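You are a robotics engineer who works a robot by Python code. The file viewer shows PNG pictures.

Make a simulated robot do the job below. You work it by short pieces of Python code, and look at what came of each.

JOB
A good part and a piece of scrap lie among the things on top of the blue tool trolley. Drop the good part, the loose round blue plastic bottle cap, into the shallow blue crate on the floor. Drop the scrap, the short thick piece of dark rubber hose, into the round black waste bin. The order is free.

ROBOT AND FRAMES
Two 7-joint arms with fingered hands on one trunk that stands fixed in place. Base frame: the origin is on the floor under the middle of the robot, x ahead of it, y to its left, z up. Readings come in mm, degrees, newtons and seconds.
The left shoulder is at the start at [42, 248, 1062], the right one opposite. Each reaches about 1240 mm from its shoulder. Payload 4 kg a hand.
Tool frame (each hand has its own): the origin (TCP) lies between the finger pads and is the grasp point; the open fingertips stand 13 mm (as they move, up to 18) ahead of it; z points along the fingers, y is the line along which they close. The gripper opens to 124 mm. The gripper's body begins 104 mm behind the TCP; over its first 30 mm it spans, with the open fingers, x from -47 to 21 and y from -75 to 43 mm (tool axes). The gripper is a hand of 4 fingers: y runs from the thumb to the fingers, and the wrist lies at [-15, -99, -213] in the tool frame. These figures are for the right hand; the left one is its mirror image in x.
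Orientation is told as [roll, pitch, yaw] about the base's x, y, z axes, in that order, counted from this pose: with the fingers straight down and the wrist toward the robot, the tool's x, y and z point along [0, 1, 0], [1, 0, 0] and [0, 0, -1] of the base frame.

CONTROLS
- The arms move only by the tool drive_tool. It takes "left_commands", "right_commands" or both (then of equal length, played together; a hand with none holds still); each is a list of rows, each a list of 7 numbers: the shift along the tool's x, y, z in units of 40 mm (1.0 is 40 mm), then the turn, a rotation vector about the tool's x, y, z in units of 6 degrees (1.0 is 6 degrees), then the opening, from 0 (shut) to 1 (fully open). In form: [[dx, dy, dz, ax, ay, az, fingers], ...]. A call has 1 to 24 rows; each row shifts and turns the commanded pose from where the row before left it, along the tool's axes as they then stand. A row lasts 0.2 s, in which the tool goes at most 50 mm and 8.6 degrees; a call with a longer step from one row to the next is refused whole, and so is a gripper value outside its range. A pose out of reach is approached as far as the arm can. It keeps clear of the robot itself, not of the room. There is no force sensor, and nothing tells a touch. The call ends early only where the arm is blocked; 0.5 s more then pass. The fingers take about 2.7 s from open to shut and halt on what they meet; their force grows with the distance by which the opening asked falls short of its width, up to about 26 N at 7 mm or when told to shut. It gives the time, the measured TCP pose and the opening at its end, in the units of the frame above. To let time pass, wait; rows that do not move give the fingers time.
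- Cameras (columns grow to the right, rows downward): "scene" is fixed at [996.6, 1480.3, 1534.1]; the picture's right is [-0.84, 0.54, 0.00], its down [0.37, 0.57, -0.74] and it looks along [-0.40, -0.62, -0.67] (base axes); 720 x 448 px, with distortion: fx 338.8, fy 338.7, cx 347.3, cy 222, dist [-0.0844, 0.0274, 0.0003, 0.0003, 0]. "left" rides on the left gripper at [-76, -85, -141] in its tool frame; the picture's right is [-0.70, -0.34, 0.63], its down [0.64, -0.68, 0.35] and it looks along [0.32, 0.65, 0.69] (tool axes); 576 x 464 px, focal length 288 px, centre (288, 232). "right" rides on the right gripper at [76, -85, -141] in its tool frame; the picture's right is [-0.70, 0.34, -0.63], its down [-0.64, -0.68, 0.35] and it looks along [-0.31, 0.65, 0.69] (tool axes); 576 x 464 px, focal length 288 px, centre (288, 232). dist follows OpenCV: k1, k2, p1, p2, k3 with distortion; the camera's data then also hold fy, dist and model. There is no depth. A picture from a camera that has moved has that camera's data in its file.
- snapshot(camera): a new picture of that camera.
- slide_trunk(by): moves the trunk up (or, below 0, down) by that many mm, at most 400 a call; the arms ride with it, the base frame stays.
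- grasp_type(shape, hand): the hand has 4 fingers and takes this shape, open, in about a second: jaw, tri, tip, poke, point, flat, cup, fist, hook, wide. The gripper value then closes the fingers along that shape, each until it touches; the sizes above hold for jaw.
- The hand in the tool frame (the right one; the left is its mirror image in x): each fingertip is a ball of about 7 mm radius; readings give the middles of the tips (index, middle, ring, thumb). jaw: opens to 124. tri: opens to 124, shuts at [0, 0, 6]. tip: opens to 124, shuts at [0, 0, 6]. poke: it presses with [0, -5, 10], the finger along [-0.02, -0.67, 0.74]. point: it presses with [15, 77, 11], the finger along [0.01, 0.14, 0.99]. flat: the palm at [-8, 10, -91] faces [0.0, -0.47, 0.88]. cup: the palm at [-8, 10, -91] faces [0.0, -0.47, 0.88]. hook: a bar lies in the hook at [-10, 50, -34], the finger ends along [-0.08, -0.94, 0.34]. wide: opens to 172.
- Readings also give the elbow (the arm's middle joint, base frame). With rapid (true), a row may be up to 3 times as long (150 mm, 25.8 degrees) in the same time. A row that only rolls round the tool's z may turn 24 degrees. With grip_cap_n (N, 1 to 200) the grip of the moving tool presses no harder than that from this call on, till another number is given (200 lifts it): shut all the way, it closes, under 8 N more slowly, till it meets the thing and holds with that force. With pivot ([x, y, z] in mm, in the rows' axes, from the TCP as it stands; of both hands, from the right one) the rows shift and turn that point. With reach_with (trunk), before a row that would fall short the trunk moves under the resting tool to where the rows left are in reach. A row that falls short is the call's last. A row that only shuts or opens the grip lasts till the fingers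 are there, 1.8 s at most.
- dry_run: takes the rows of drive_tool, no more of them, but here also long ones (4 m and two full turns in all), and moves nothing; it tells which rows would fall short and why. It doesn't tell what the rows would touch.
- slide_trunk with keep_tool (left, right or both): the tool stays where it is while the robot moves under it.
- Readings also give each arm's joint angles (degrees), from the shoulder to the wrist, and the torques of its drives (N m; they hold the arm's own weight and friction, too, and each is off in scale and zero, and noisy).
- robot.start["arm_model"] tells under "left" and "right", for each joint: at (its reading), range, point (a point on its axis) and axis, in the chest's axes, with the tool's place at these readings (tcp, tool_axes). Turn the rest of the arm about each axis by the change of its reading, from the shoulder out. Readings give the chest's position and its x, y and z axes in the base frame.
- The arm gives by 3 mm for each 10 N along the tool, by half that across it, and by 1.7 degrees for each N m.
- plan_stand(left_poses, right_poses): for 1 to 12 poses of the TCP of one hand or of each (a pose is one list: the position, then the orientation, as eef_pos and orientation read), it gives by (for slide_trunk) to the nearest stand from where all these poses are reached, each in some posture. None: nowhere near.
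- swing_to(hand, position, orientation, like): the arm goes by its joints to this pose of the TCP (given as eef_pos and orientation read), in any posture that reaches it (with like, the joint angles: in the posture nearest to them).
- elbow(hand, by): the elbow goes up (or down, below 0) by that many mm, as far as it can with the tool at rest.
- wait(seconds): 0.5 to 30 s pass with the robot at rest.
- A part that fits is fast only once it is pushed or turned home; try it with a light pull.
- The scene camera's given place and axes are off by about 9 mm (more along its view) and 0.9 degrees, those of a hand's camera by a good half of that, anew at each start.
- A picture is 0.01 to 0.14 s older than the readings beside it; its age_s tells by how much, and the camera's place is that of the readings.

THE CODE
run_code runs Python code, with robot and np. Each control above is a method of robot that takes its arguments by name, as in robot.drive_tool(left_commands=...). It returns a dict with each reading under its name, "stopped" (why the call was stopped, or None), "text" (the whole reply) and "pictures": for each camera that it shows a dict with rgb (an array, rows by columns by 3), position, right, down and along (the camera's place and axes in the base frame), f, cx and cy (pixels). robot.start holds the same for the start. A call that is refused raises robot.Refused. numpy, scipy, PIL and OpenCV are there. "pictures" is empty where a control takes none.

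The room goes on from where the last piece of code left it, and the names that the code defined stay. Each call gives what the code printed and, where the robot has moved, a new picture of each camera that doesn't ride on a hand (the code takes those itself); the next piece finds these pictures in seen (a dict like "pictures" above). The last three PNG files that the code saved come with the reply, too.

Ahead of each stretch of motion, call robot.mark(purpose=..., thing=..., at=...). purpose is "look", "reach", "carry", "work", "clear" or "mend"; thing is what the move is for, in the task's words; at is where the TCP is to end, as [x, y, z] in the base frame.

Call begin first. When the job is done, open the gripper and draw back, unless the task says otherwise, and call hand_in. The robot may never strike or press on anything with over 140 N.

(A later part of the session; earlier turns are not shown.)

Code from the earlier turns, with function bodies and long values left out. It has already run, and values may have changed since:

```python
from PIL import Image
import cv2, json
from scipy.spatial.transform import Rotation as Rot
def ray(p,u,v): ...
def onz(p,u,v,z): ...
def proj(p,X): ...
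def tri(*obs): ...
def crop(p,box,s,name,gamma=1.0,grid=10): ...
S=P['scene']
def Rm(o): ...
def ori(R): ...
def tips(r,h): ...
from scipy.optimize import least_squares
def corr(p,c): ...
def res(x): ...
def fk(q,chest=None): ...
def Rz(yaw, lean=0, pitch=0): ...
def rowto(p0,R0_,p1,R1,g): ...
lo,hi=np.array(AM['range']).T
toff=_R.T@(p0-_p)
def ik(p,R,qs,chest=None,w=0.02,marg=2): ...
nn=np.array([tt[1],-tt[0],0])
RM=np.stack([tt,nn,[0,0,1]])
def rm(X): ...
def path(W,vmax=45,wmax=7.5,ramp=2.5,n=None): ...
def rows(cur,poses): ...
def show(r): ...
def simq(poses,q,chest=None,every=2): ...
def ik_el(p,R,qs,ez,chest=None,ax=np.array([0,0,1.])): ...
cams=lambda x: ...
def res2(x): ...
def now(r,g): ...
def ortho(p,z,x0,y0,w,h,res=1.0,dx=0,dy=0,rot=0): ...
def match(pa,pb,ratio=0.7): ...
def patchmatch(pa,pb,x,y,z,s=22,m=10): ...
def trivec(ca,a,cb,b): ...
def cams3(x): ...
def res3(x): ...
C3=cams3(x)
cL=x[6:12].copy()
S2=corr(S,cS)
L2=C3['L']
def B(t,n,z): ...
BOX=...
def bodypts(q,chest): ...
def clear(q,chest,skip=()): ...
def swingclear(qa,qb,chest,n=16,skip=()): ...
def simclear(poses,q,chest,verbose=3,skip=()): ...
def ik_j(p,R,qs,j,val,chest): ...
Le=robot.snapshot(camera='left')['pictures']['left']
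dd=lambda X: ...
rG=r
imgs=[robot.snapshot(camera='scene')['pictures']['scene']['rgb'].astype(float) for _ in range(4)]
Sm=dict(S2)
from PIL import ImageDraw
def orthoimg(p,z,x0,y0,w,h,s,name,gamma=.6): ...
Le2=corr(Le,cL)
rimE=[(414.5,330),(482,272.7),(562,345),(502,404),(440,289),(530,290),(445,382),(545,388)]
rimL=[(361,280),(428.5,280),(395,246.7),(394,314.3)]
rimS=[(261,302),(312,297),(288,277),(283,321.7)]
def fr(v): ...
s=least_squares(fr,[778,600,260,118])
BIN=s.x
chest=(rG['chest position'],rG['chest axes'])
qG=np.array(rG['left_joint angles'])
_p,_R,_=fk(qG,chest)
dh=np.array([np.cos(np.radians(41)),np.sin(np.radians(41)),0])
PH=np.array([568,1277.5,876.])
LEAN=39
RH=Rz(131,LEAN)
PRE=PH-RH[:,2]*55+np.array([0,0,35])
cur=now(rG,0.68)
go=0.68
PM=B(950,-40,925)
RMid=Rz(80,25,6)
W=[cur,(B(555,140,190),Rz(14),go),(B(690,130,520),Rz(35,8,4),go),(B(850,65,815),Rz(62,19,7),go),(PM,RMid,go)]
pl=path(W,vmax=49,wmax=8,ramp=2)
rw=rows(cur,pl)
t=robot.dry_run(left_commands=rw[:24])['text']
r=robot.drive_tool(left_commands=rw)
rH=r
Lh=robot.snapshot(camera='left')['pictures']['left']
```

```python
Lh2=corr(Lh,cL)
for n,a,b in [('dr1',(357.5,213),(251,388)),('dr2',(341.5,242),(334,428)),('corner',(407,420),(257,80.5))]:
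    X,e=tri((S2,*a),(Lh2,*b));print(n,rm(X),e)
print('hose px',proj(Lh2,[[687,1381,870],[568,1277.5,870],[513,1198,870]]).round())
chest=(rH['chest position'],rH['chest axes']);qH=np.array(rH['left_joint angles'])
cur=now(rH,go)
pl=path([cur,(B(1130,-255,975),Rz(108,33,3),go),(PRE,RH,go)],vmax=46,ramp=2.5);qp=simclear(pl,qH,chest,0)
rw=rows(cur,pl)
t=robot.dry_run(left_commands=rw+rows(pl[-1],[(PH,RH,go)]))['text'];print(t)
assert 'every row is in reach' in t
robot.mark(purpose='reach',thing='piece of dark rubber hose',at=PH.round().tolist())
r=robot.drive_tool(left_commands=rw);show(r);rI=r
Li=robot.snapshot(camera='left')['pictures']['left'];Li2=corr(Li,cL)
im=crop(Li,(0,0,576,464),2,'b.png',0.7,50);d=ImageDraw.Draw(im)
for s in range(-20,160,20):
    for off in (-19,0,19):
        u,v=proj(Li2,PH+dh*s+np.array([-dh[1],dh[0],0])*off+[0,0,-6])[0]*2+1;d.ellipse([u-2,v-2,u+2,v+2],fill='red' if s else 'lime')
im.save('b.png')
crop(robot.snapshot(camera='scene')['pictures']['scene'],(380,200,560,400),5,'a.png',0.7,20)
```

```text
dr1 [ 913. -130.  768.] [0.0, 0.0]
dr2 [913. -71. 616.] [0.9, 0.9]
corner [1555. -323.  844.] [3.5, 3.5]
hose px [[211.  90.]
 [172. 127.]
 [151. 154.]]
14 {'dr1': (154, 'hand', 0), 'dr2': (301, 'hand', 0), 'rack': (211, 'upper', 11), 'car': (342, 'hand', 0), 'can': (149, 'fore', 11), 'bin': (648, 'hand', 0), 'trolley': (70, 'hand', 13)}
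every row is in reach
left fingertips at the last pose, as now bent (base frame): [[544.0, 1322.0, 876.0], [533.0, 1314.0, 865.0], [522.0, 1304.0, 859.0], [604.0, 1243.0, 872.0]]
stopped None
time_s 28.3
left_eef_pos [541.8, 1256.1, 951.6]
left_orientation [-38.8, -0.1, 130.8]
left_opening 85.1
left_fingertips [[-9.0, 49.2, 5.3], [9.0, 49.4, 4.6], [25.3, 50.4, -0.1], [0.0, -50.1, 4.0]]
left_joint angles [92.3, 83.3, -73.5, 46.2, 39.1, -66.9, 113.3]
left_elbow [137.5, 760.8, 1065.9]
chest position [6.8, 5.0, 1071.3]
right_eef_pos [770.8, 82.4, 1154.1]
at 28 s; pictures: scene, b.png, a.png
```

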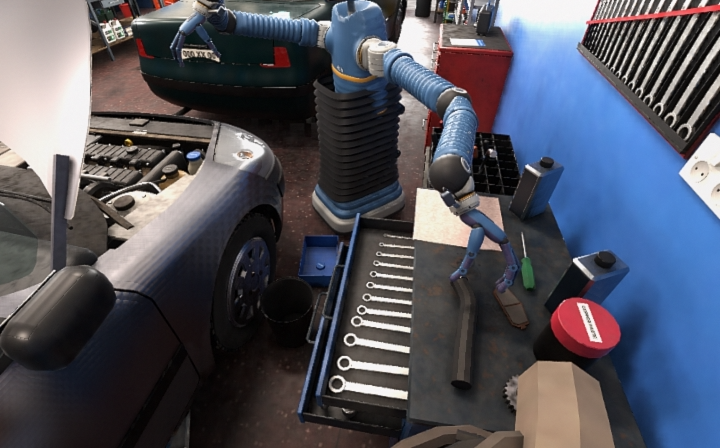

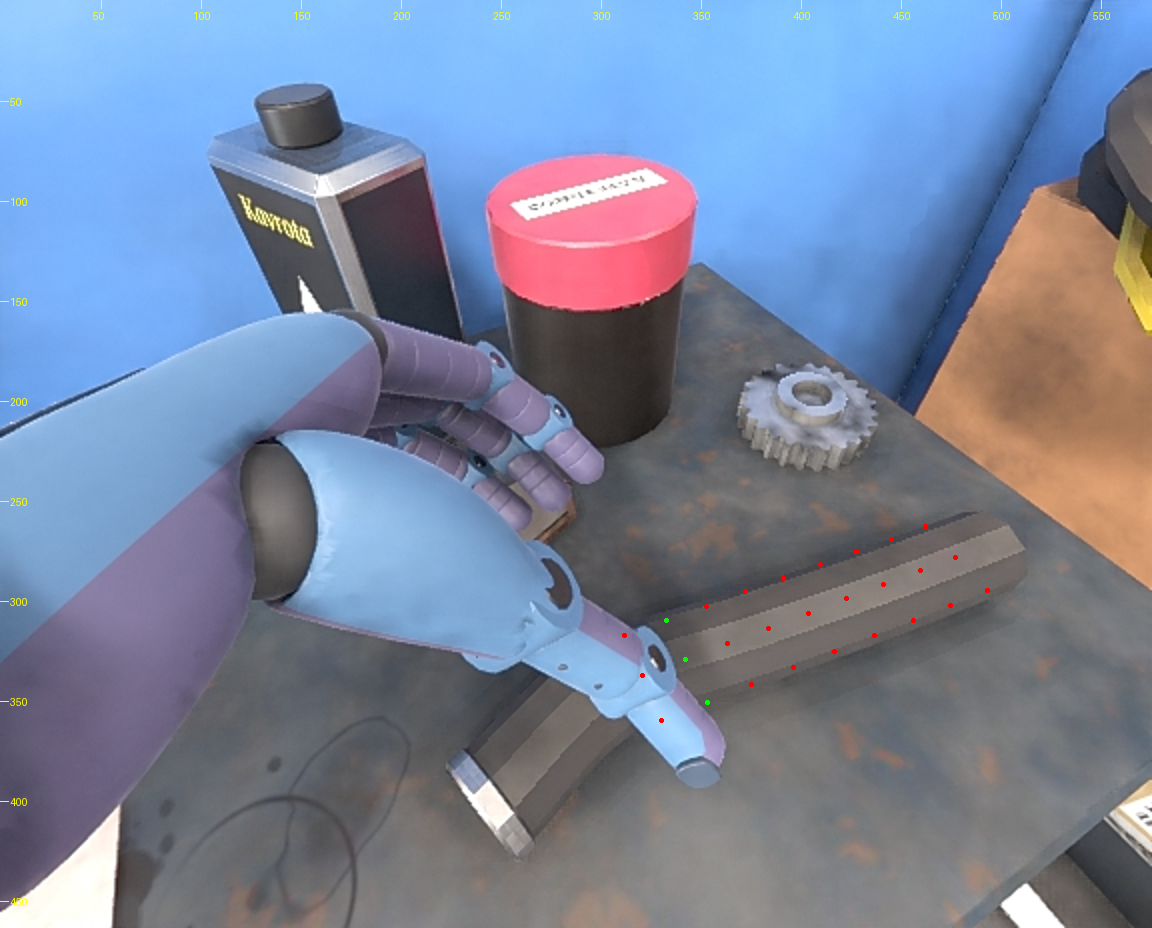

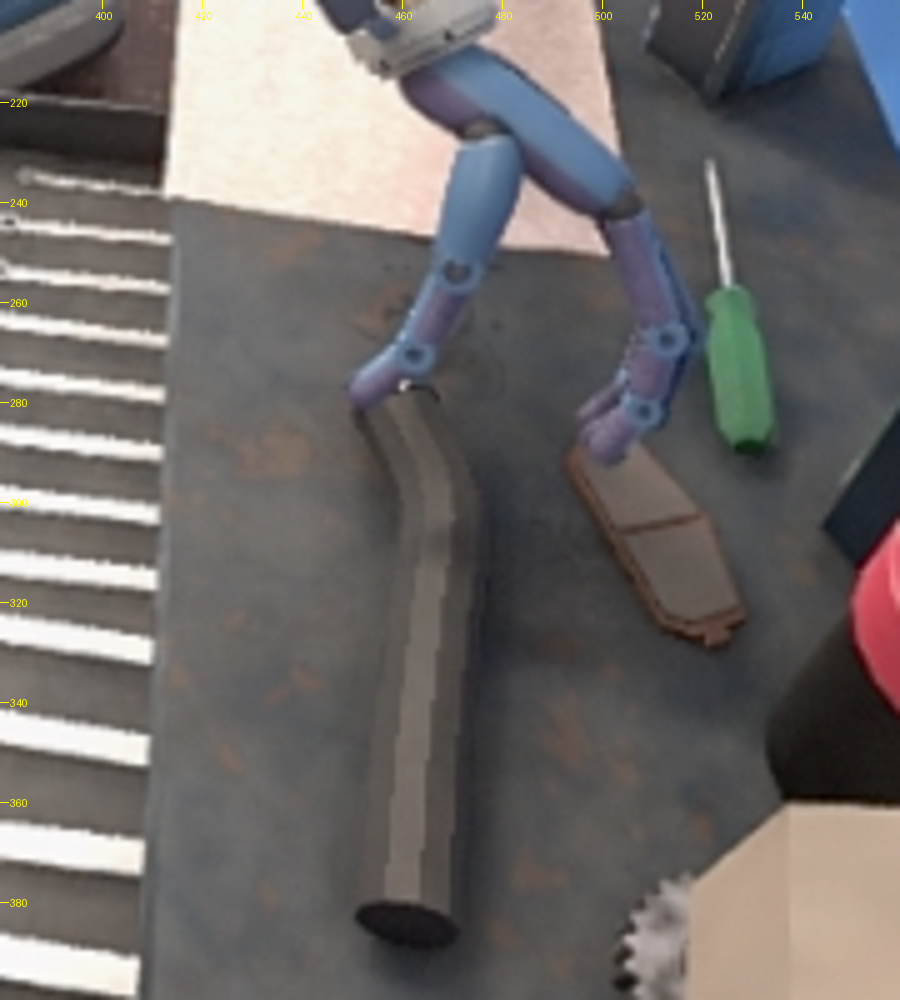

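```python
cur=now(rI,go);PH=np.array([568,1277.5,876.5])
pl=path([cur,(PH,RH,0.55)],vmax=24,ramp=2);print(len(pl))
pl=[(p,R,max(0.55,go-0.05*(i+1))) for i,(p,R,g_) in enumerate(pl)]
rw=rows(cur,pl)+[[0,0,0,0,0,0,0.18]]
r=robot.drive_tool(left_commands=rw);show(r);rJ=r
print(tips(r,'left').round(1))
Lj=robot.snapshot(camera='left')['pictures']['left'];crop(Lj,(130,130,576,420),3,'b.png',0.7,50)
crop(robot.snapshot(camera='scene')['pictures']['scene'],(420,240,540,400),6,'a.png',0.7,20)
```

```text
6
stopped None
time_s 31.6
left_eef_pos [570.1, 1278.9, 875.9]
left_orientation [-39.4, 0.3, 131.2]
left_opening 37.2
left_fingertips [[-7.4, 25.9, 3.3], [9.1, 28.1, 4.6], [25.4, 26.0, 0.4], [-1.3, -23.7, 7.9]]
left_joint angles [88.6, 76.7, -77.7, 33.6, 43.0, -57.5, 115.2]
left_elbow [192.4, 748.2, 1049.6]
chest position [6.3, 5.2, 1070.2]
right_eef_pos [771.0, 82.7, 1151.8]
[[ 558.9 1303.5  877.9]
 [ 548.5 1297.3  866.4]
 [ 538.5 1285.6  859.3]
 [ 590.3 1265.   870.7]]
at 32 s; pictures: scene, b.png, a.png
```

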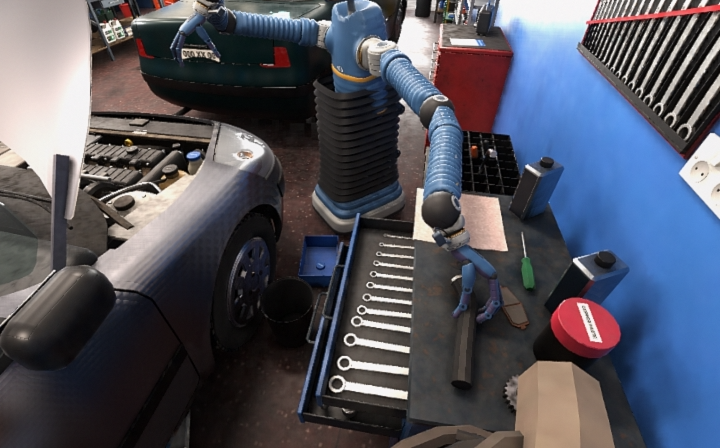

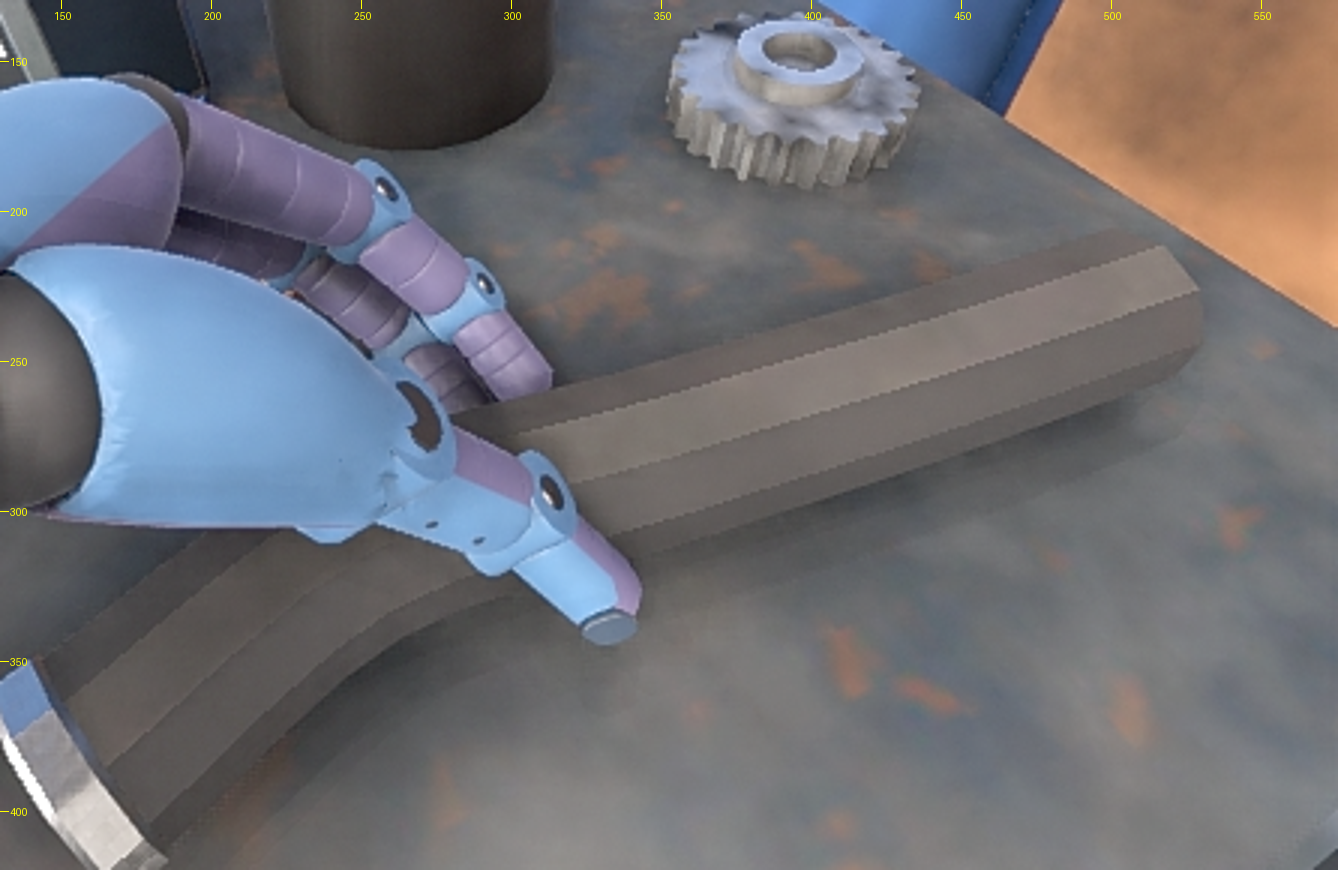

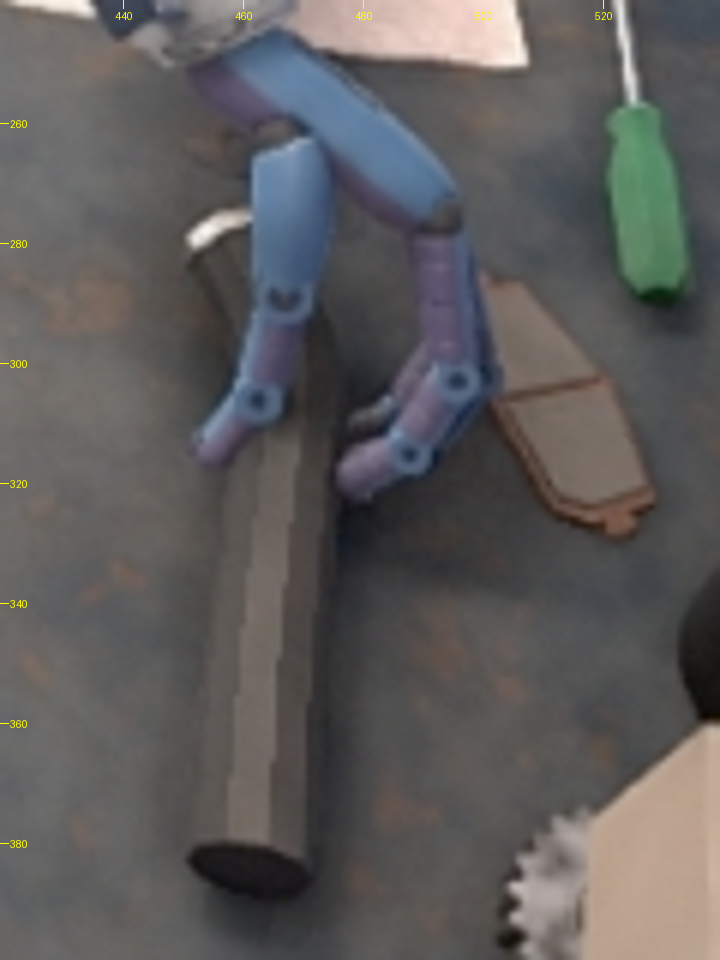

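```python
pJ,RJ,_=now(rJ,0);qJ=np.array(rJ['left_joint angles']);chest=(rJ['chest position'],rJ['chest axes'])
HO=np.array([[687,1381,870],[640,1340,870],[590,1297,870],[545,1258,870],[528,1240,870],[513,1198,870.]]);HT=(HO-pJ)@RJ;dT=RJ.T@dh;print(HT.round(),dT.round(2))
BOX['dr1']=([900,-319,600],[1515,-90,772]);BOX['dr2']=([900,-319,450],[1515,-25,620])
toff=np.array([2,3,6.])
binc=np.array([779,600.]);print(rm(np.r_[binc,0]))
def dropq(tilt,z,qs):
    def f(q):
        p,R,pts=fk(q,chest);p=p+R@toff;mid=p+R@HT[2];d=R@dT
        cl=clear_f(q)
        return np.r_[mid[:2]-binc,p[2]-z,(np.degrees(np.arcsin(-d[2]))-tilt)*3,0.05*(q-qs)*np.array([.5,1,.5,.5,1,1,1]),np.maximum(0,70-cl)*.5,max(0,35-q[3]),max(0,abs(q[5])-95)]
    s=least_squares(f,qs,bounds=(lo+8,hi-8));return s.x,s.fun
def clear_f(q):
    bp=bodypts(q,chest);X=np.array([b[0] for b in bp])@RM.T;rad=np.array([b[1] for b in bp])
    return np.array([(np.linalg.norm(np.maximum(0,np.maximum(np.array(a)-X,X-np.array(b))),axis=1)-rad).min() for k,(a,b) in BOX.items() if k in('car','dr2','dr1','rack')])
for tilt in (62,72):
  for qs in ([55,45,-70,55,20,-50,40],[45,40,-40,55,0,-50,-20]):
    q,f=dropq(tilt,285,np.array(qs,float));p,R,pts=fk(q,chest);p=p+R@toff
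    print(tilt,q.round(),f[:4].round(1),'ori',ori(R).round(),'d',(RM@R@dT).round(2),'z',(RM@R[:,2]).round(2),'elb',rm(pts[3]),'wr',rm(pts[5]),'cam',rm(p+R@[-76,-85,-141]),clear_f(q).round())
```

```text
[[-116.   -0.  103.]
 [ -68.   -0.   63.]
 [ -17.    1.   22.]
 [  29.    1.  -16.]
 [  48.   -2.  -32.]
 [  78.  -23.  -56.]] [-0.77 -0.    0.63]
[967. 176.   0.]
62 [ 49.  43. -71.  56.  22. -42.  45.] [-0.3  0.4 -0.  -0.3] ori [23.  5.  8.] d [-0.36  0.31 -0.88] z [ 0.19 -0.35 -0.92] elb [ 640. -158.  769.] wr [862. 174. 500.] cam [835. 219. 392.] [123.  88. 130.  68.]
62 [ 24.  26.  -7.  61.   8. -35.  -6.] [-0.  0.  0. -0.] ori [23. -3. -4.] d [-0.34  0.32 -0.88] z [ 0.33 -0.2  -0.92] elb [ 488. -164.  624.] wr [846. 127. 487.] cam [819. 176. 382.] [161.  95. 124.  70.]
72 [ 48.  42. -72.  59.   6. -48.  54.] [-1.2  1.3 -0.  -0.9] ori [32.  0.  8.] d [-0.21  0.23 -0.95] z [ 0.34 -0.41 -0.85] elb [ 631. -154.  756.] wr [824. 188. 478.] cam [815. 224. 364.] [147. 115. 134.  63.]
72 [ 19.  30. -13.  64.   6. -16. -12.] [-0.1  0.1  0.  -0. ] ori [ 36. -11. -22.] d [-0.18  0.25 -0.95] z [ 0.6  -0.06 -0.8 ] elb [ 479. -218.  626.] wr [810.  84. 448.] cam [798. 128. 338.] [171.  84.  70.  70.]
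at 32 s; pictures: none, as the robot has not moved
```

```python
gh=0.18;cur=now(rJ,gh)
robot.mark(purpose='carry',thing='piece of dark rubber hose',at=[775,595,285])
PL=B(1305,-405,955)
pl=path([cur,(cur[0]+[-2,-4,28],cur[1],gh),(PL,cur[1],gh)],vmax=26,ramp=2);print(len(pl))
r=robot.drive_tool(left_commands=rows(cur,pl));show(r);rK=r
Lk=robot.snapshot(camera='left')['pictures']['left'];crop(Lk,(130,130,576,420),3,'b.png',0.7,50)
Sk=robot.snapshot(camera='scene')['pictures']['scene'];crop(Sk,(400,220,540,400),6,'a.png',0.7,20)
```

```text
6
stopped None
time_s 33.1
left_eef_pos [573.2, 1239.0, 956.4]
left_orientation [-39.2, 0.2, 131.4]
left_opening 36.9
left_fingertips [[-7.1, 25.2, 5.5], [9.1, 28.1, 4.6], [25.5, 24.4, 1.5], [-0.2, -22.0, 7.0]]
left_joint angles [93.6, 81.1, -74.5, 46.4, 37.8, -68.7, 115.6]
left_elbow [153.8, 756.1, 1065.8]
chest position [6.3, 5.7, 1070.1]
right_eef_pos [771.2, 83.0, 1151.7]
at 33 s; pictures: scene, b.png, a.png
```

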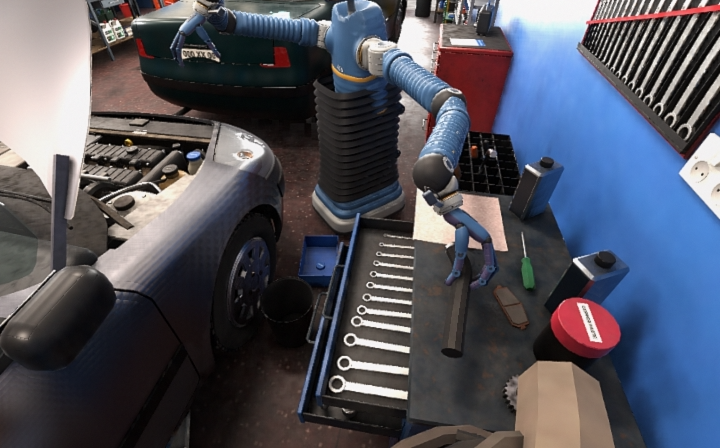

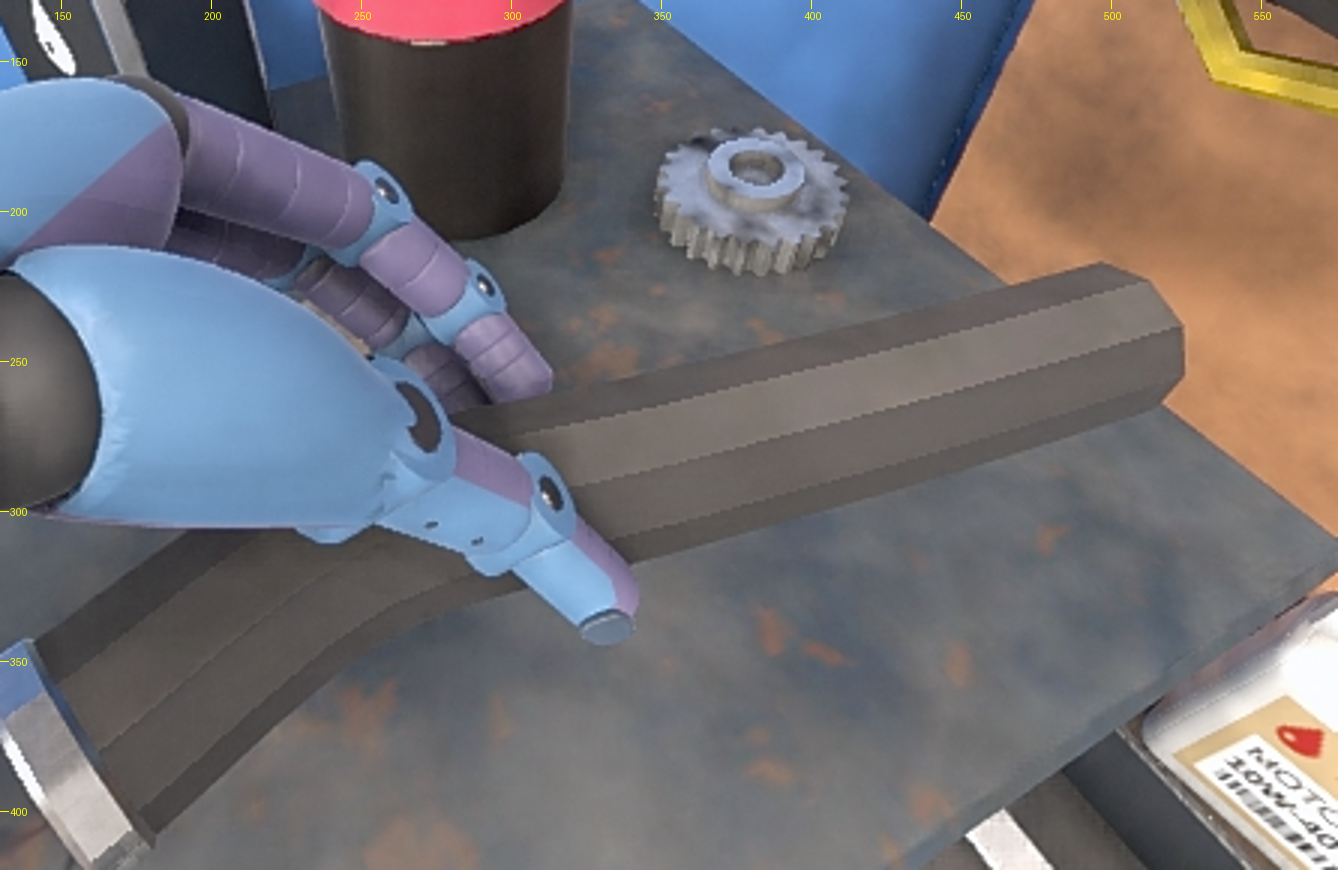

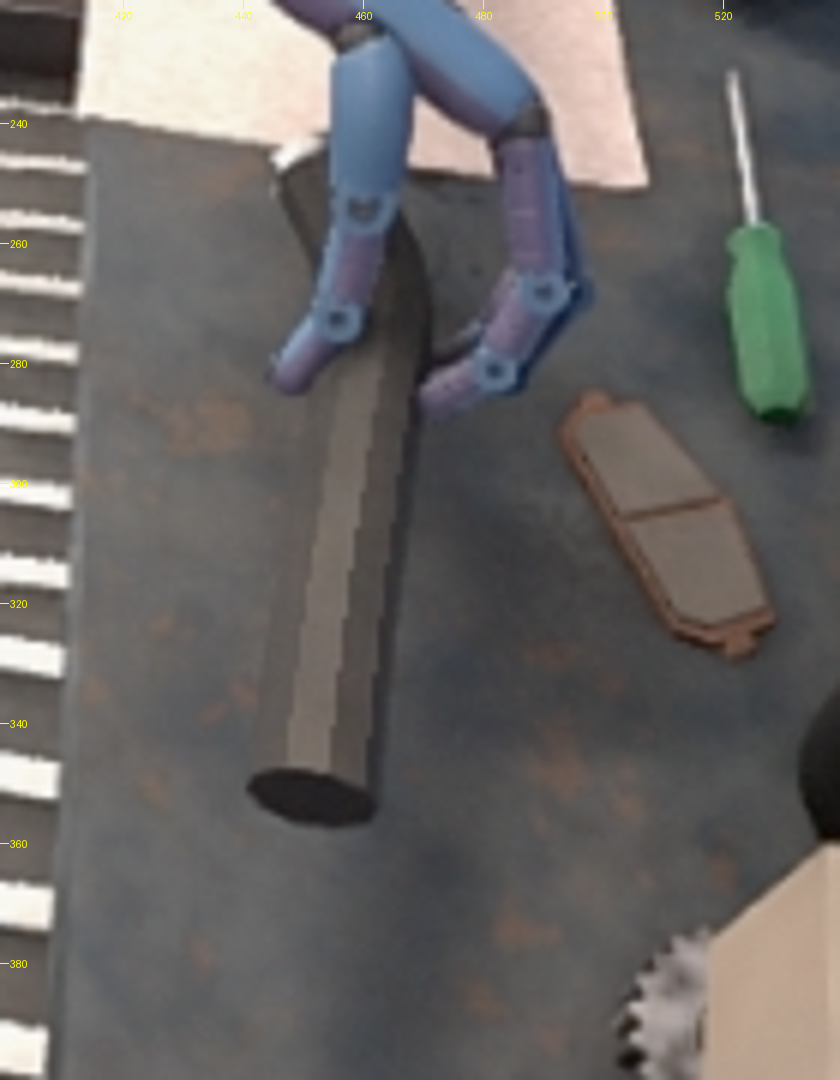

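```python
pK,RK,_=now(rK,gh);Lk2=corr(Lk,cL)
Lk_=robot.snapshot(camera='left')['pictures']['left'];print('change',np.abs(cv2.GaussianBlur(Lk_['rgb'].astype(float)-Lk['rgb'],(0,0),2))[200:300,450:540].max())
Lj2=corr(Lj,cL);print('end px before',proj(Lj2,[687,1381,870]))
E,e=tri((S2,451.5,352.3),(Lk2,508,245));print(E,e,(E-pK)@RK,HT[0])
dn=(E-pK)@RK-np.array([3,0,5]);dn/=np.linalg.norm(dn);rot=Rot.align_vectors([dn],[dT])[0];print('droop',np.degrees(rot.magnitude()),dn)
HT2=rot.apply(HT-[3,0,5])+[3,0,5]
chest=(rK['chest position'],rK['chest axes']);qK=np.array(rK['left_joint angles'])
RD=Rm([25,2,12]);print('tilt',np.degrees(np.arcsin(-(RD@dn)[2])),RM@RD@dn)
def tcp_for(R,z,HTx): v=R@HTx[2];return np.r_[binc-v[:2],z]
PD=tcp_for(RD,275,HT2);print(PD,rm(PD),[rm(PD+RD@h) for h in HT2[[0,-1]]])
PU=PD+np.array([0,0,235])-0*nn
def slerp(Ra,Rb,s): return Ra@Rot.from_rotvec(Rot.from_matrix(Ra.T@Rb).as_rotvec()*s).as_matrix()
cur=(pK,RK,gh)
W=[cur,(B(1190,-215,985),slerp(RK,RD,.22),gh),(B(1055,40,900),slerp(RK,RD,.58),gh),(B(990,140,690),slerp(RK,RD,.88),gh),(PU,RD,gh)]
pl=path(W,vmax=46,wmax=8,ramp=2.2);qU=simclear(pl,qK,chest,3)
def hoseclear(poses,H):
    o={}
    for i,(p,R,g_) in enumerate(poses):
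        X=(p+H@R.T)@RM.T
        for k,(a,b) in BOX.items():
            d=np.linalg.norm(np.maximum(0,np.maximum(np.array(a)-X,X-np.array(b))),axis=1).min()-19
            if k not in o or d<o[k][0]: o[k]=(round(d),i)
    return o
print(hoseclear(pl,HT2));print([rm(p+R@HT2[0]) for p,R,_ in pl[::3]])
simclear(path([(PU,RD,gh),(PD,RD,gh)]),qU,chest,3,skip=('bin',))
```

```text
change 12.772370827040561
end px before [[500.98189024 229.90331311]]
[ 697.  1339.   941.6] [3.2, 3.2] [-113.84314048   -6.80759853  111.97712252] [-116.19013468   -0.14834105  103.07599429]
droop 3.8157026202888 [-0.73687985 -0.04293262  0.67465908]
tilt 67.04436818046092 [-0.28524662  0.26598601 -0.92080715]
[779.36427115 605.21485194 275.        ] [972. 172. 275.] [array([931., 210., 130.]), array([983., 128., 363.])]
0 [1296. -393.  961.] q [ 94.  82. -75.  49.  37. -70. 115.] e 0.0 elb [ 666. -395. 1065.] wr [1136. -310. 1122.]
3 [1231. -285.  982.] q [ 94.  86. -75.  71.  36. -78. 110.] e 0.0 elb [ 642. -433. 1068.] wr [1065. -216. 1144.]
6 [1163. -165.  981.] q [ 94.  86. -76.  85.  35. -84. 102.] e 0.0 elb [ 643. -432. 1068.] wr [ 994. -112. 1146.]
9 [1102.  -47.  948.] q [ 93.  82. -78.  94.  35. -86.  93.] e 0.0 elb [ 662. -402. 1062.] wr [ 935.   -9. 1119.]
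12 [1048.   51.  890.] q [ 91.  77. -81.  99.  36. -84.  80.] e 0.0 elb [ 683. -362. 1052.] wr [ 889.   72. 1072.]
15 [1009.  111.  780.] q [ 87.  73. -86.  99.  36. -76.  68.] e 0.0 elb [ 697. -326. 1029.] wr [863. 123. 974.]
18 [984. 150. 650.] q [ 81.  67. -91.  94.  34. -67.  60.] e 0.0 elb [ 709. -279.  993.] wr [851. 159. 853.]
21 [972. 171. 525.] q [ 75.  60. -95.  86.  31. -59.  57.] e 0.0 elb [ 712. -228.  947.] wr [847. 181. 732.]
22 [972. 172. 510.] q [ 75.  59. -96.  84.  31. -58.  56.] e 0.0 elb [ 712. -222.  941.] wr [847. 182. 718.]
23 {'dr1': (97, 'fore', 22), 'dr2': (139, 'hand', 18), 'rack': (130, 'upper', 22), 'car': (58, 'hand', 21), 'can': (175, 'fore', 0), 'bin': (223, 'hand', 22), 'trolley': (103, 'hand', 3)}
{'trolley': (74, 0), 'dr1': (129, 7), 'dr2': (128, 20), 'rack': (314, 6), 'car': (84, 20), 'can': (271, 0), 'bin': (84, 22)}
[array([1448., -366.,  944.]), array([1372., -228.,  949.]), array([1282.,  -81.,  925.]), array([1189.,   54.,  867.]), array([1092.,  152.,  780.]), array([1010.,  194.,  648.]), array([958., 208., 508.]), array([933., 211., 380.])]
0 [972. 172. 498.] q [ 74.  58. -96.  83.  31. -57.  57.] e 0.0 elb [ 711. -218.  936.] wr [847. 182. 706.]
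3 [972. 172. 393.] q [ 68.  52. -97.  73.  26. -50.  62.] e 0.0 elb [ 699. -178.  883.] wr [847. 182. 600.]
6 [972. 172. 287.] q [ 61.  44. -97.  58.  23. -42.  66.] e 0.0 elb [ 672. -126.  819.] wr [847. 182. 494.]
7 [972. 172. 275.] q [ 61.  43. -97.  56.  22. -41.  66.] e 0.0 elb [ 668. -120.  812.] wr [847. 182. 483.]
8 {'trolley': (143, 'upper', 0), 'dr1': (90, 'fore', 2), 'dr2': (89, 'fore', 5), 'rack': (126, 'upper', 1), 'car': (58, 'hand', 0), 'can': (351, 'upper', 0)}
at 33 s; pictures: none, as the robot has not moved
```

```python
rw=rows(cur,pl);t=robot.dry_run(left_commands=rw)['text'];print(t)
assert 'every row is in reach' in t
r=robot.drive_tool(left_commands=rw);show(r);rM=r
Lm=robot.snapshot(camera='left')['pictures']['left'];crop(Lm,(0,0,576,464),2,'b.png',0.6,50)
Sn=robot.snapshot(camera='scene')['pictures']['scene'];crop(Sn,(220,180,380,360),6,'a.png',0.55,20)
```

```text
every row is in reach
left fingertips at the last pose, as now bent (base frame): [[802.0, 606.0, 501.0], [803.0, 621.0, 508.0], [797.0, 633.0, 519.0], [754.0, 603.0, 503.0]]
stopped None
time_s 38.2
left_eef_pos [778.1, 603.5, 510.5]
left_orientation [25.2, 2.3, 11.7]
left_opening 37.5
left_fingertips [[-7.1, 25.2, 5.5], [9.1, 28.1, 4.6], [25.2, 25.6, 0.0], [-0.2, -22.0, 7.0]]
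left_joint angles [78.4, 59.5, -100.5, 85.1, 31.9, -56.9, 58.0]
left_elbow [313.9, 675.3, 955.1]
chest position [8.2, 3.8, 1068.2]
right_eef_pos [770.5, 82.9, 1152.1]
at 38 s; pictures: scene, b.png, a.png
```

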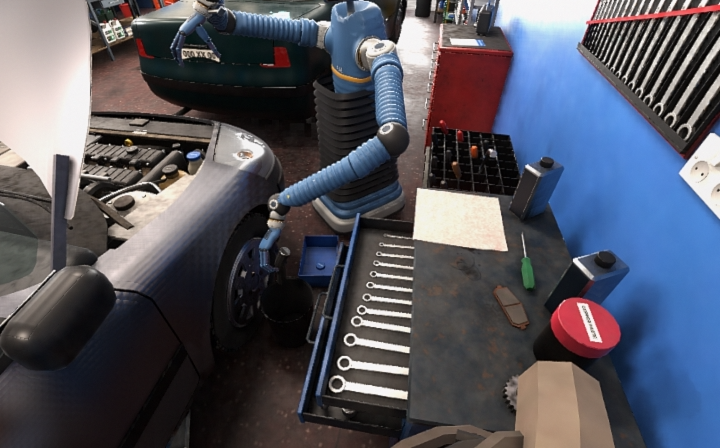

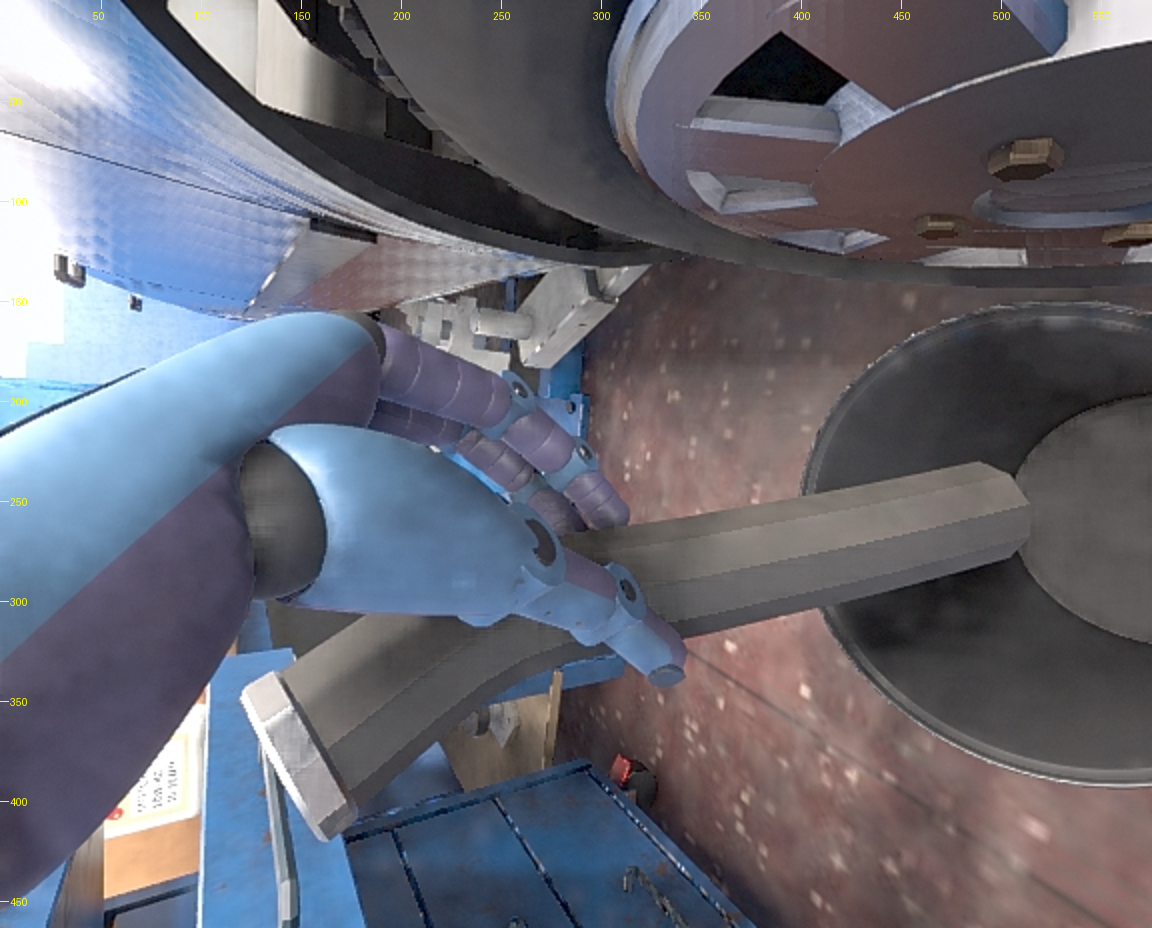

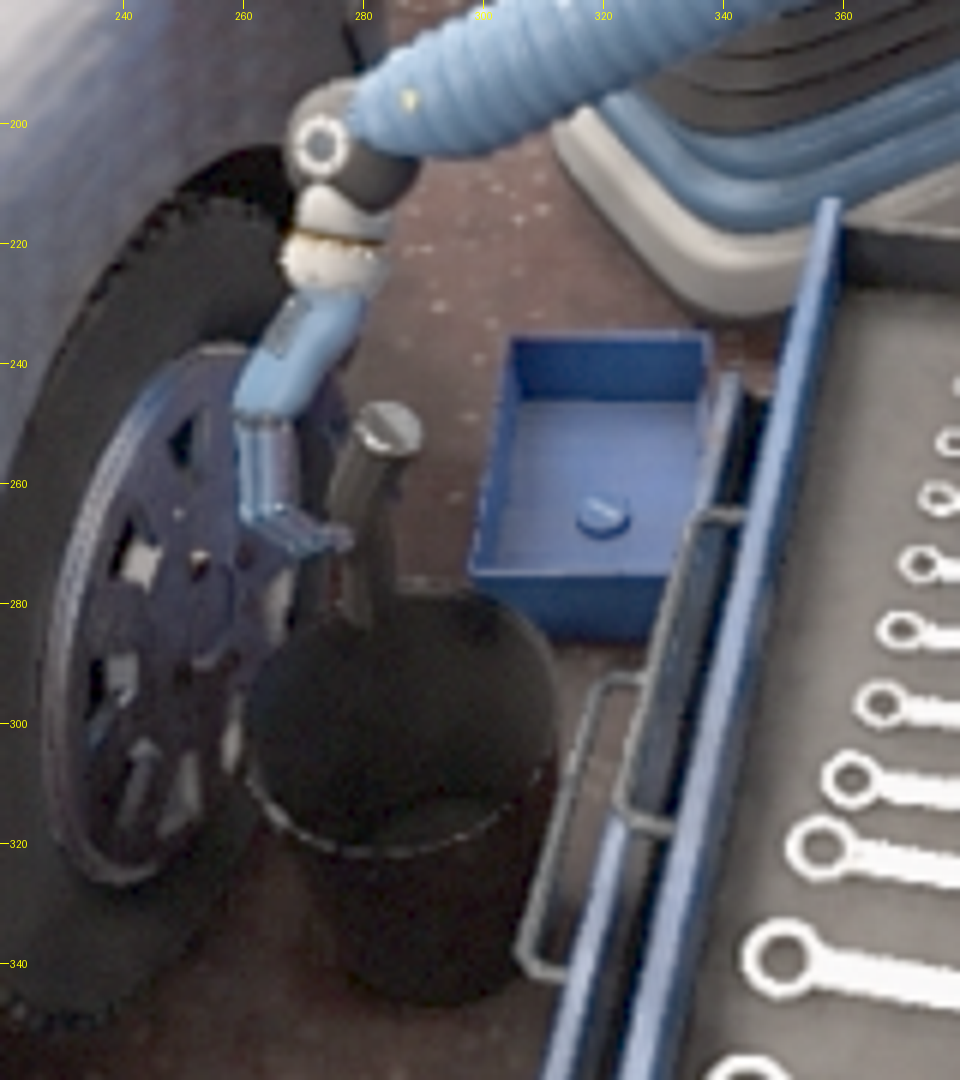

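```python
Lm2=corr(Lm,cL);pM,RMm,_=now(rM,gh)
rimM=[(400,255),(430,185),(480,158),(535,150),(425,330),(480,375),(560,393)]
def fr(v): return np.array([np.linalg.norm(onz(c,*uv,v[2])[:2]-v[:2])-v[3] for c,U in((Lm2,rimM),(Le2,rimE[:4]),(L2,rimL),(S2,rimS)) for uv in U])
s=least_squares(fr,BIN);print('bin',s.x.round(1),s.fun.round(1))
s2=least_squares(lambda v:np.array([np.linalg.norm(onz(Lm2,*uv,s.x[2])[:2]-v[:2])-v[2] for uv in rimM]),[779,600,117]);print('this view',s2.x.round(1))
o,d_=ray(Lm2,499,257);ts=np.linspace(200,400,400);X=o+ts[:,None]*d_;E=X[np.abs(np.linalg.norm(X-pM,axis=1)-158).argmin()]
N,e=tri((S2,284.3,250.5),(Lm2,143,381));print('low end',E.round(),'top end',N,e,'tcp',pM)
print('knuckles',(pM+RMm@np.array([[10,85,-35],[30,85,-35],[0,-75,0],[-76,-85,-141],[40,40,-100]]).T.astype(float).T.T).T if 0 else [(pM+RMm@np.array(v)).round() for v in [[10,85,-35],[35,85,-35],[0,-70,5],[-76,-85,-141]]])
```

```text
bin [780.2 599.9 273.  117.3] [-1.5  3.5  1.6  2.2 -1.1 -0.1 -0.2 -1.6  2.9  1.5  1.2  1.6 -2.8 -1.
  2.7 -8.4 -1.3 -0.   0.7]
this view [780.8 598.1 118.2]
low end [771. 559. 359.] top end [752.9 633.8 599.5] [0.0, 0.0] tcp [778.1 603.5 510.5]
knuckles [array([864., 615., 543.]), array([860., 638., 554.]), array([709., 591., 509.]), array([725., 461., 609.])]
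at 38 s; pictures: none, as the robot has not moved
```

```python
cur=(pM,RMm,gh);PD=np.array([779,601,278.])
pl=path([cur,(PD,RMm,gh)],vmax=42,ramp=2.2);rw=rows(cur,pl);t=robot.dry_run(left_commands=rw)['text'];print(len(rw),t)
assert 'every row is in reach' in t
r=robot.drive_tool(left_commands=rw);show(r)
assert r['stopped'] is None and np.linalg.norm(np.array(r['left_eef_pos'])-PD)<8
robot.mark(purpose='clear',thing='piece of dark rubber hose',at=PD.tolist())
r=robot.drive_tool(left_commands=[[0,0,0,0,0,0,0.8]]);show(r);rN=r
Ln=robot.snapshot(camera='left')['pictures']['left'];crop(Ln,(0,0,576,464),2,'b.png',0.6,50)
Sn=robot.snapshot(camera='scene')['pictures']['scene'];crop(Sn,(220,200,380,360),6,'a.png',0.55,20)
```

```text
8 every row is in reach
left fingertips at the last pose, as now bent (base frame): [[804.0, 603.0, 269.0], [804.0, 618.0, 275.0], [800.0, 630.0, 287.0], [756.0, 601.0, 271.0]]
stopped None
time_s 40.8
left_eef_pos [778.6, 602.5, 277.5]
left_orientation [25.2, 2.3, 11.7]
left_opening 35.0
left_fingertips [[-6.9, 24.4, 5.0], [10.0, 27.6, 5.3], [24.5, 26.0, 1.6], [-0.2, -22.0, 7.0]]
left_joint angles [62.8, 43.1, -101.5, 56.5, 23.2, -40.8, 68.5]
left_elbow [365.9, 576.2, 820.7]
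chest position [7.4, 2.8, 1069.5]
right_eef_pos [771.0, 83.0, 1151.5]
stopped None
time_s 43.2
left_eef_pos [777.8, 600.8, 277.9]
left_orientation [25.2, 2.3, 11.7]
left_opening 99.5
left_fingertips [[-8.2, 55.5, 4.6], [8.8, 56.6, 4.9], [25.2, 57.4, -0.3], [-0.1, -58.5, 3.6]]
left_joint angles [62.8, 43.1, -101.5, 56.6, 23.2, -40.8, 68.5]
left_elbow [363.5, 577.9, 823.1]
chest position [7.2, 2.6, 1069.5]
right_eef_pos [770.9, 83.0, 1151.5]
at 43 s; pictures: scene, b.png, a.png
```

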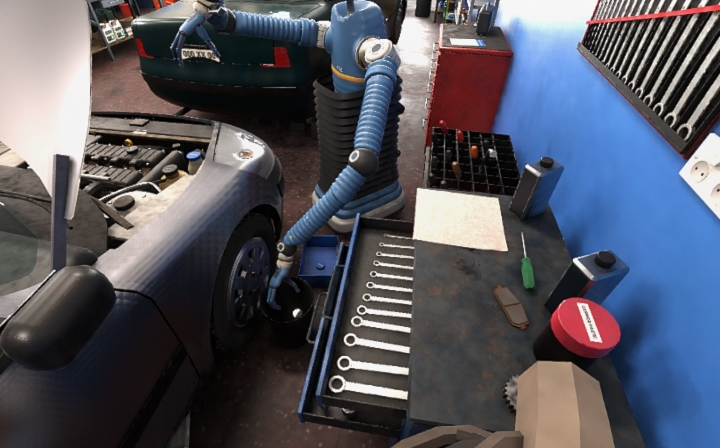

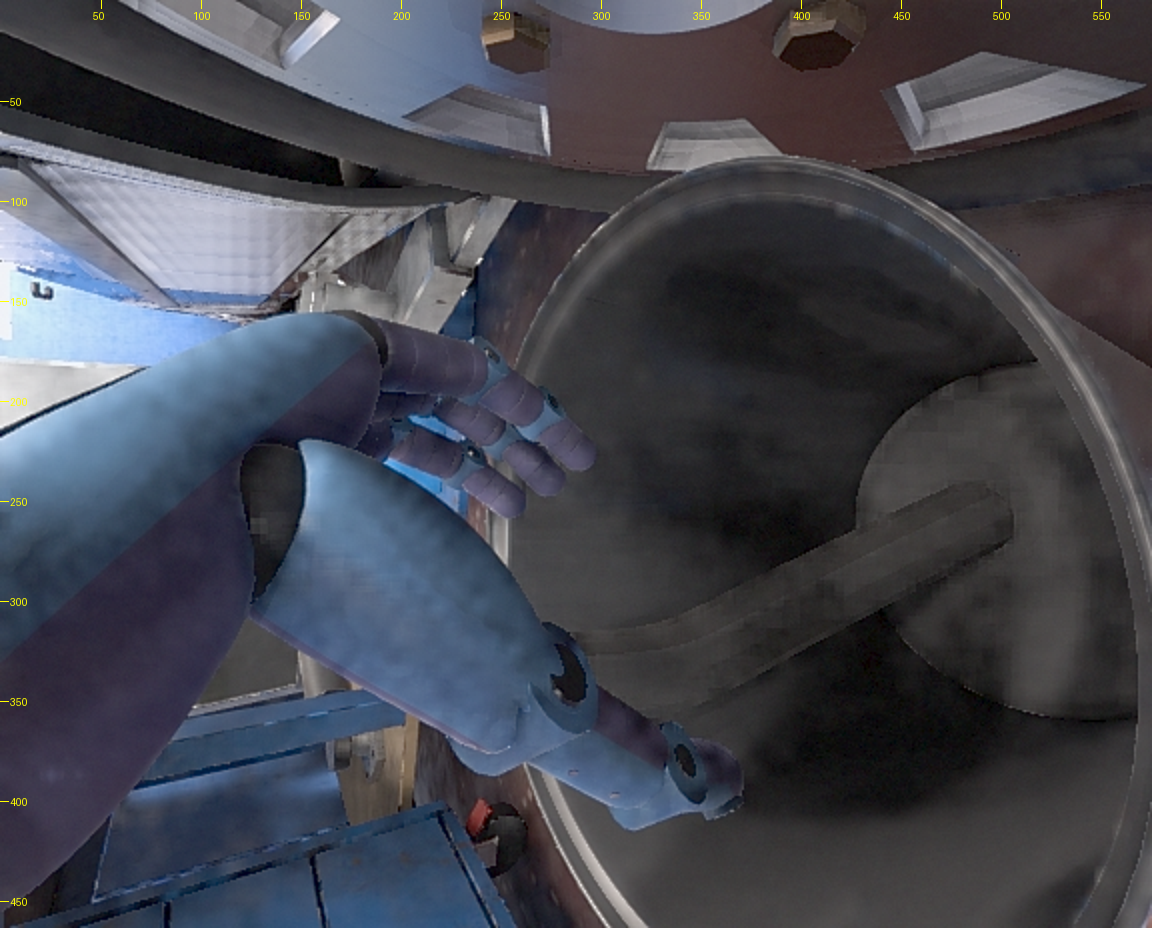

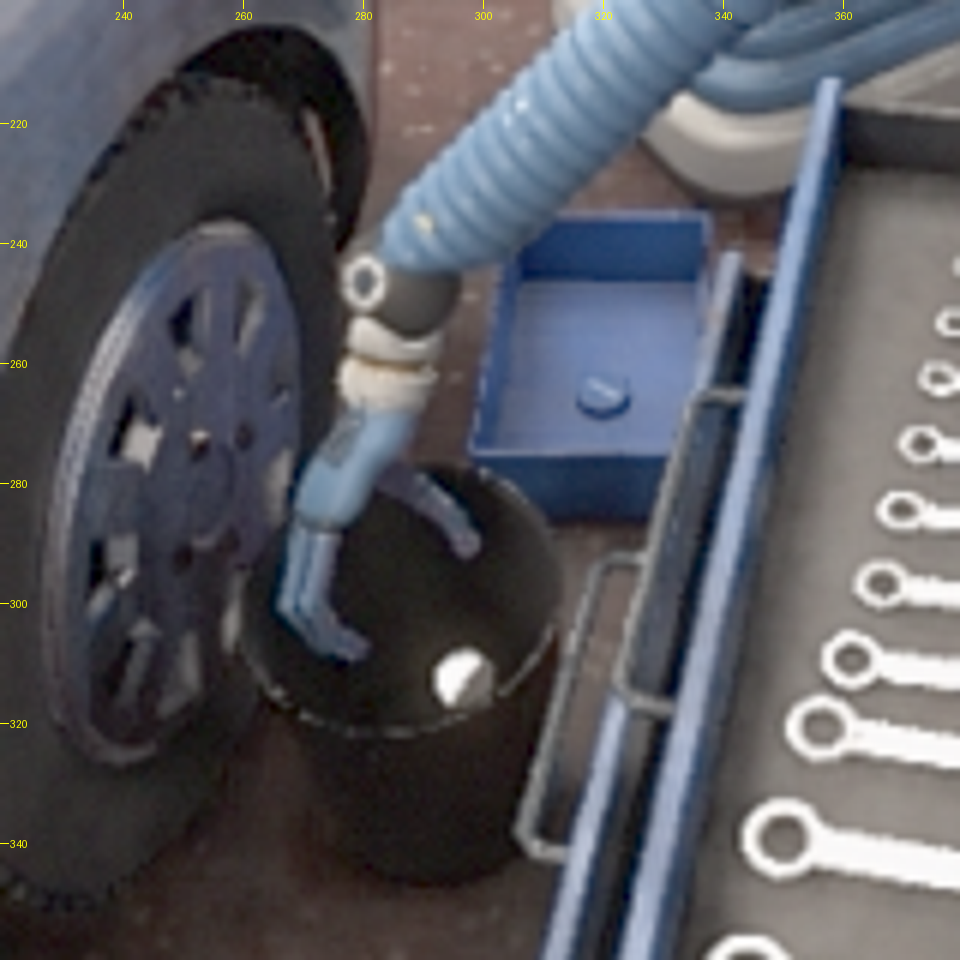

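```python
cur=now(rN,0.8);chest=(rN['chest position'],rN['chest axes'])
PE=B(915,150,545)
pl=path([cur,(cur[0]+[-3,-3,80],cur[1],0.85),(PE,Rm([15,0,12]),1.0)],vmax=42,ramp=2.2)
simclear(pl,np.array(rN['left_joint angles']),chest,0,skip=('bin',))
robot.mark(purpose='clear',thing='piece of dark rubber hose',at=PE.round().tolist())
r=robot.drive_tool(left_commands=rows(cur,pl));show(r);rO=r
Lo=robot.snapshot(camera='left')['pictures']['left'];crop(Lo,(0,0,576,464),2,'b.png',0.6,50)
So=robot.snapshot(camera='scene')['pictures']['scene']
a=crop(S,(230,110,650,448),2,'a.png',0.6,50);b=crop(So,(230,110,650,448),2,'a.png',0.6,50)
Image.fromarray(np.hstack([np.array(a),np.array(b)])).save('a.png')
crop(So,(240,210,360,360),7,'c.png',0.55,10)
```

```text
9 {'trolley': (138, 'fore', 7), 'dr1': (93, 'fore', 4), 'dr2': (95, 'fore', 0), 'rack': (121, 'upper', 5), 'car': (56, 'hand', 1), 'can': (292, 'upper', 8)}
stopped None
time_s 45.5
left_eef_pos [724.3, 581.9, 544.3]
left_orientation [14.7, -0.4, 12.1]
left_opening 123.9
left_fingertips [[-8.1, 69.2, 4.9], [9.3, 69.0, 5.3], [25.8, 70.0, -0.5], [-0.3, -69.1, 0.9]]
left_joint angles [76.9, 68.2, -97.1, 97.2, 31.8, -53.4, 64.2]
left_elbow [250.5, 716.5, 976.7]
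chest position [8.3, 4.0, 1069.0]
right_eef_pos [771.1, 83.1, 1151.4]
at 45 s; pictures: scene, b.png, a.png, c.png
```

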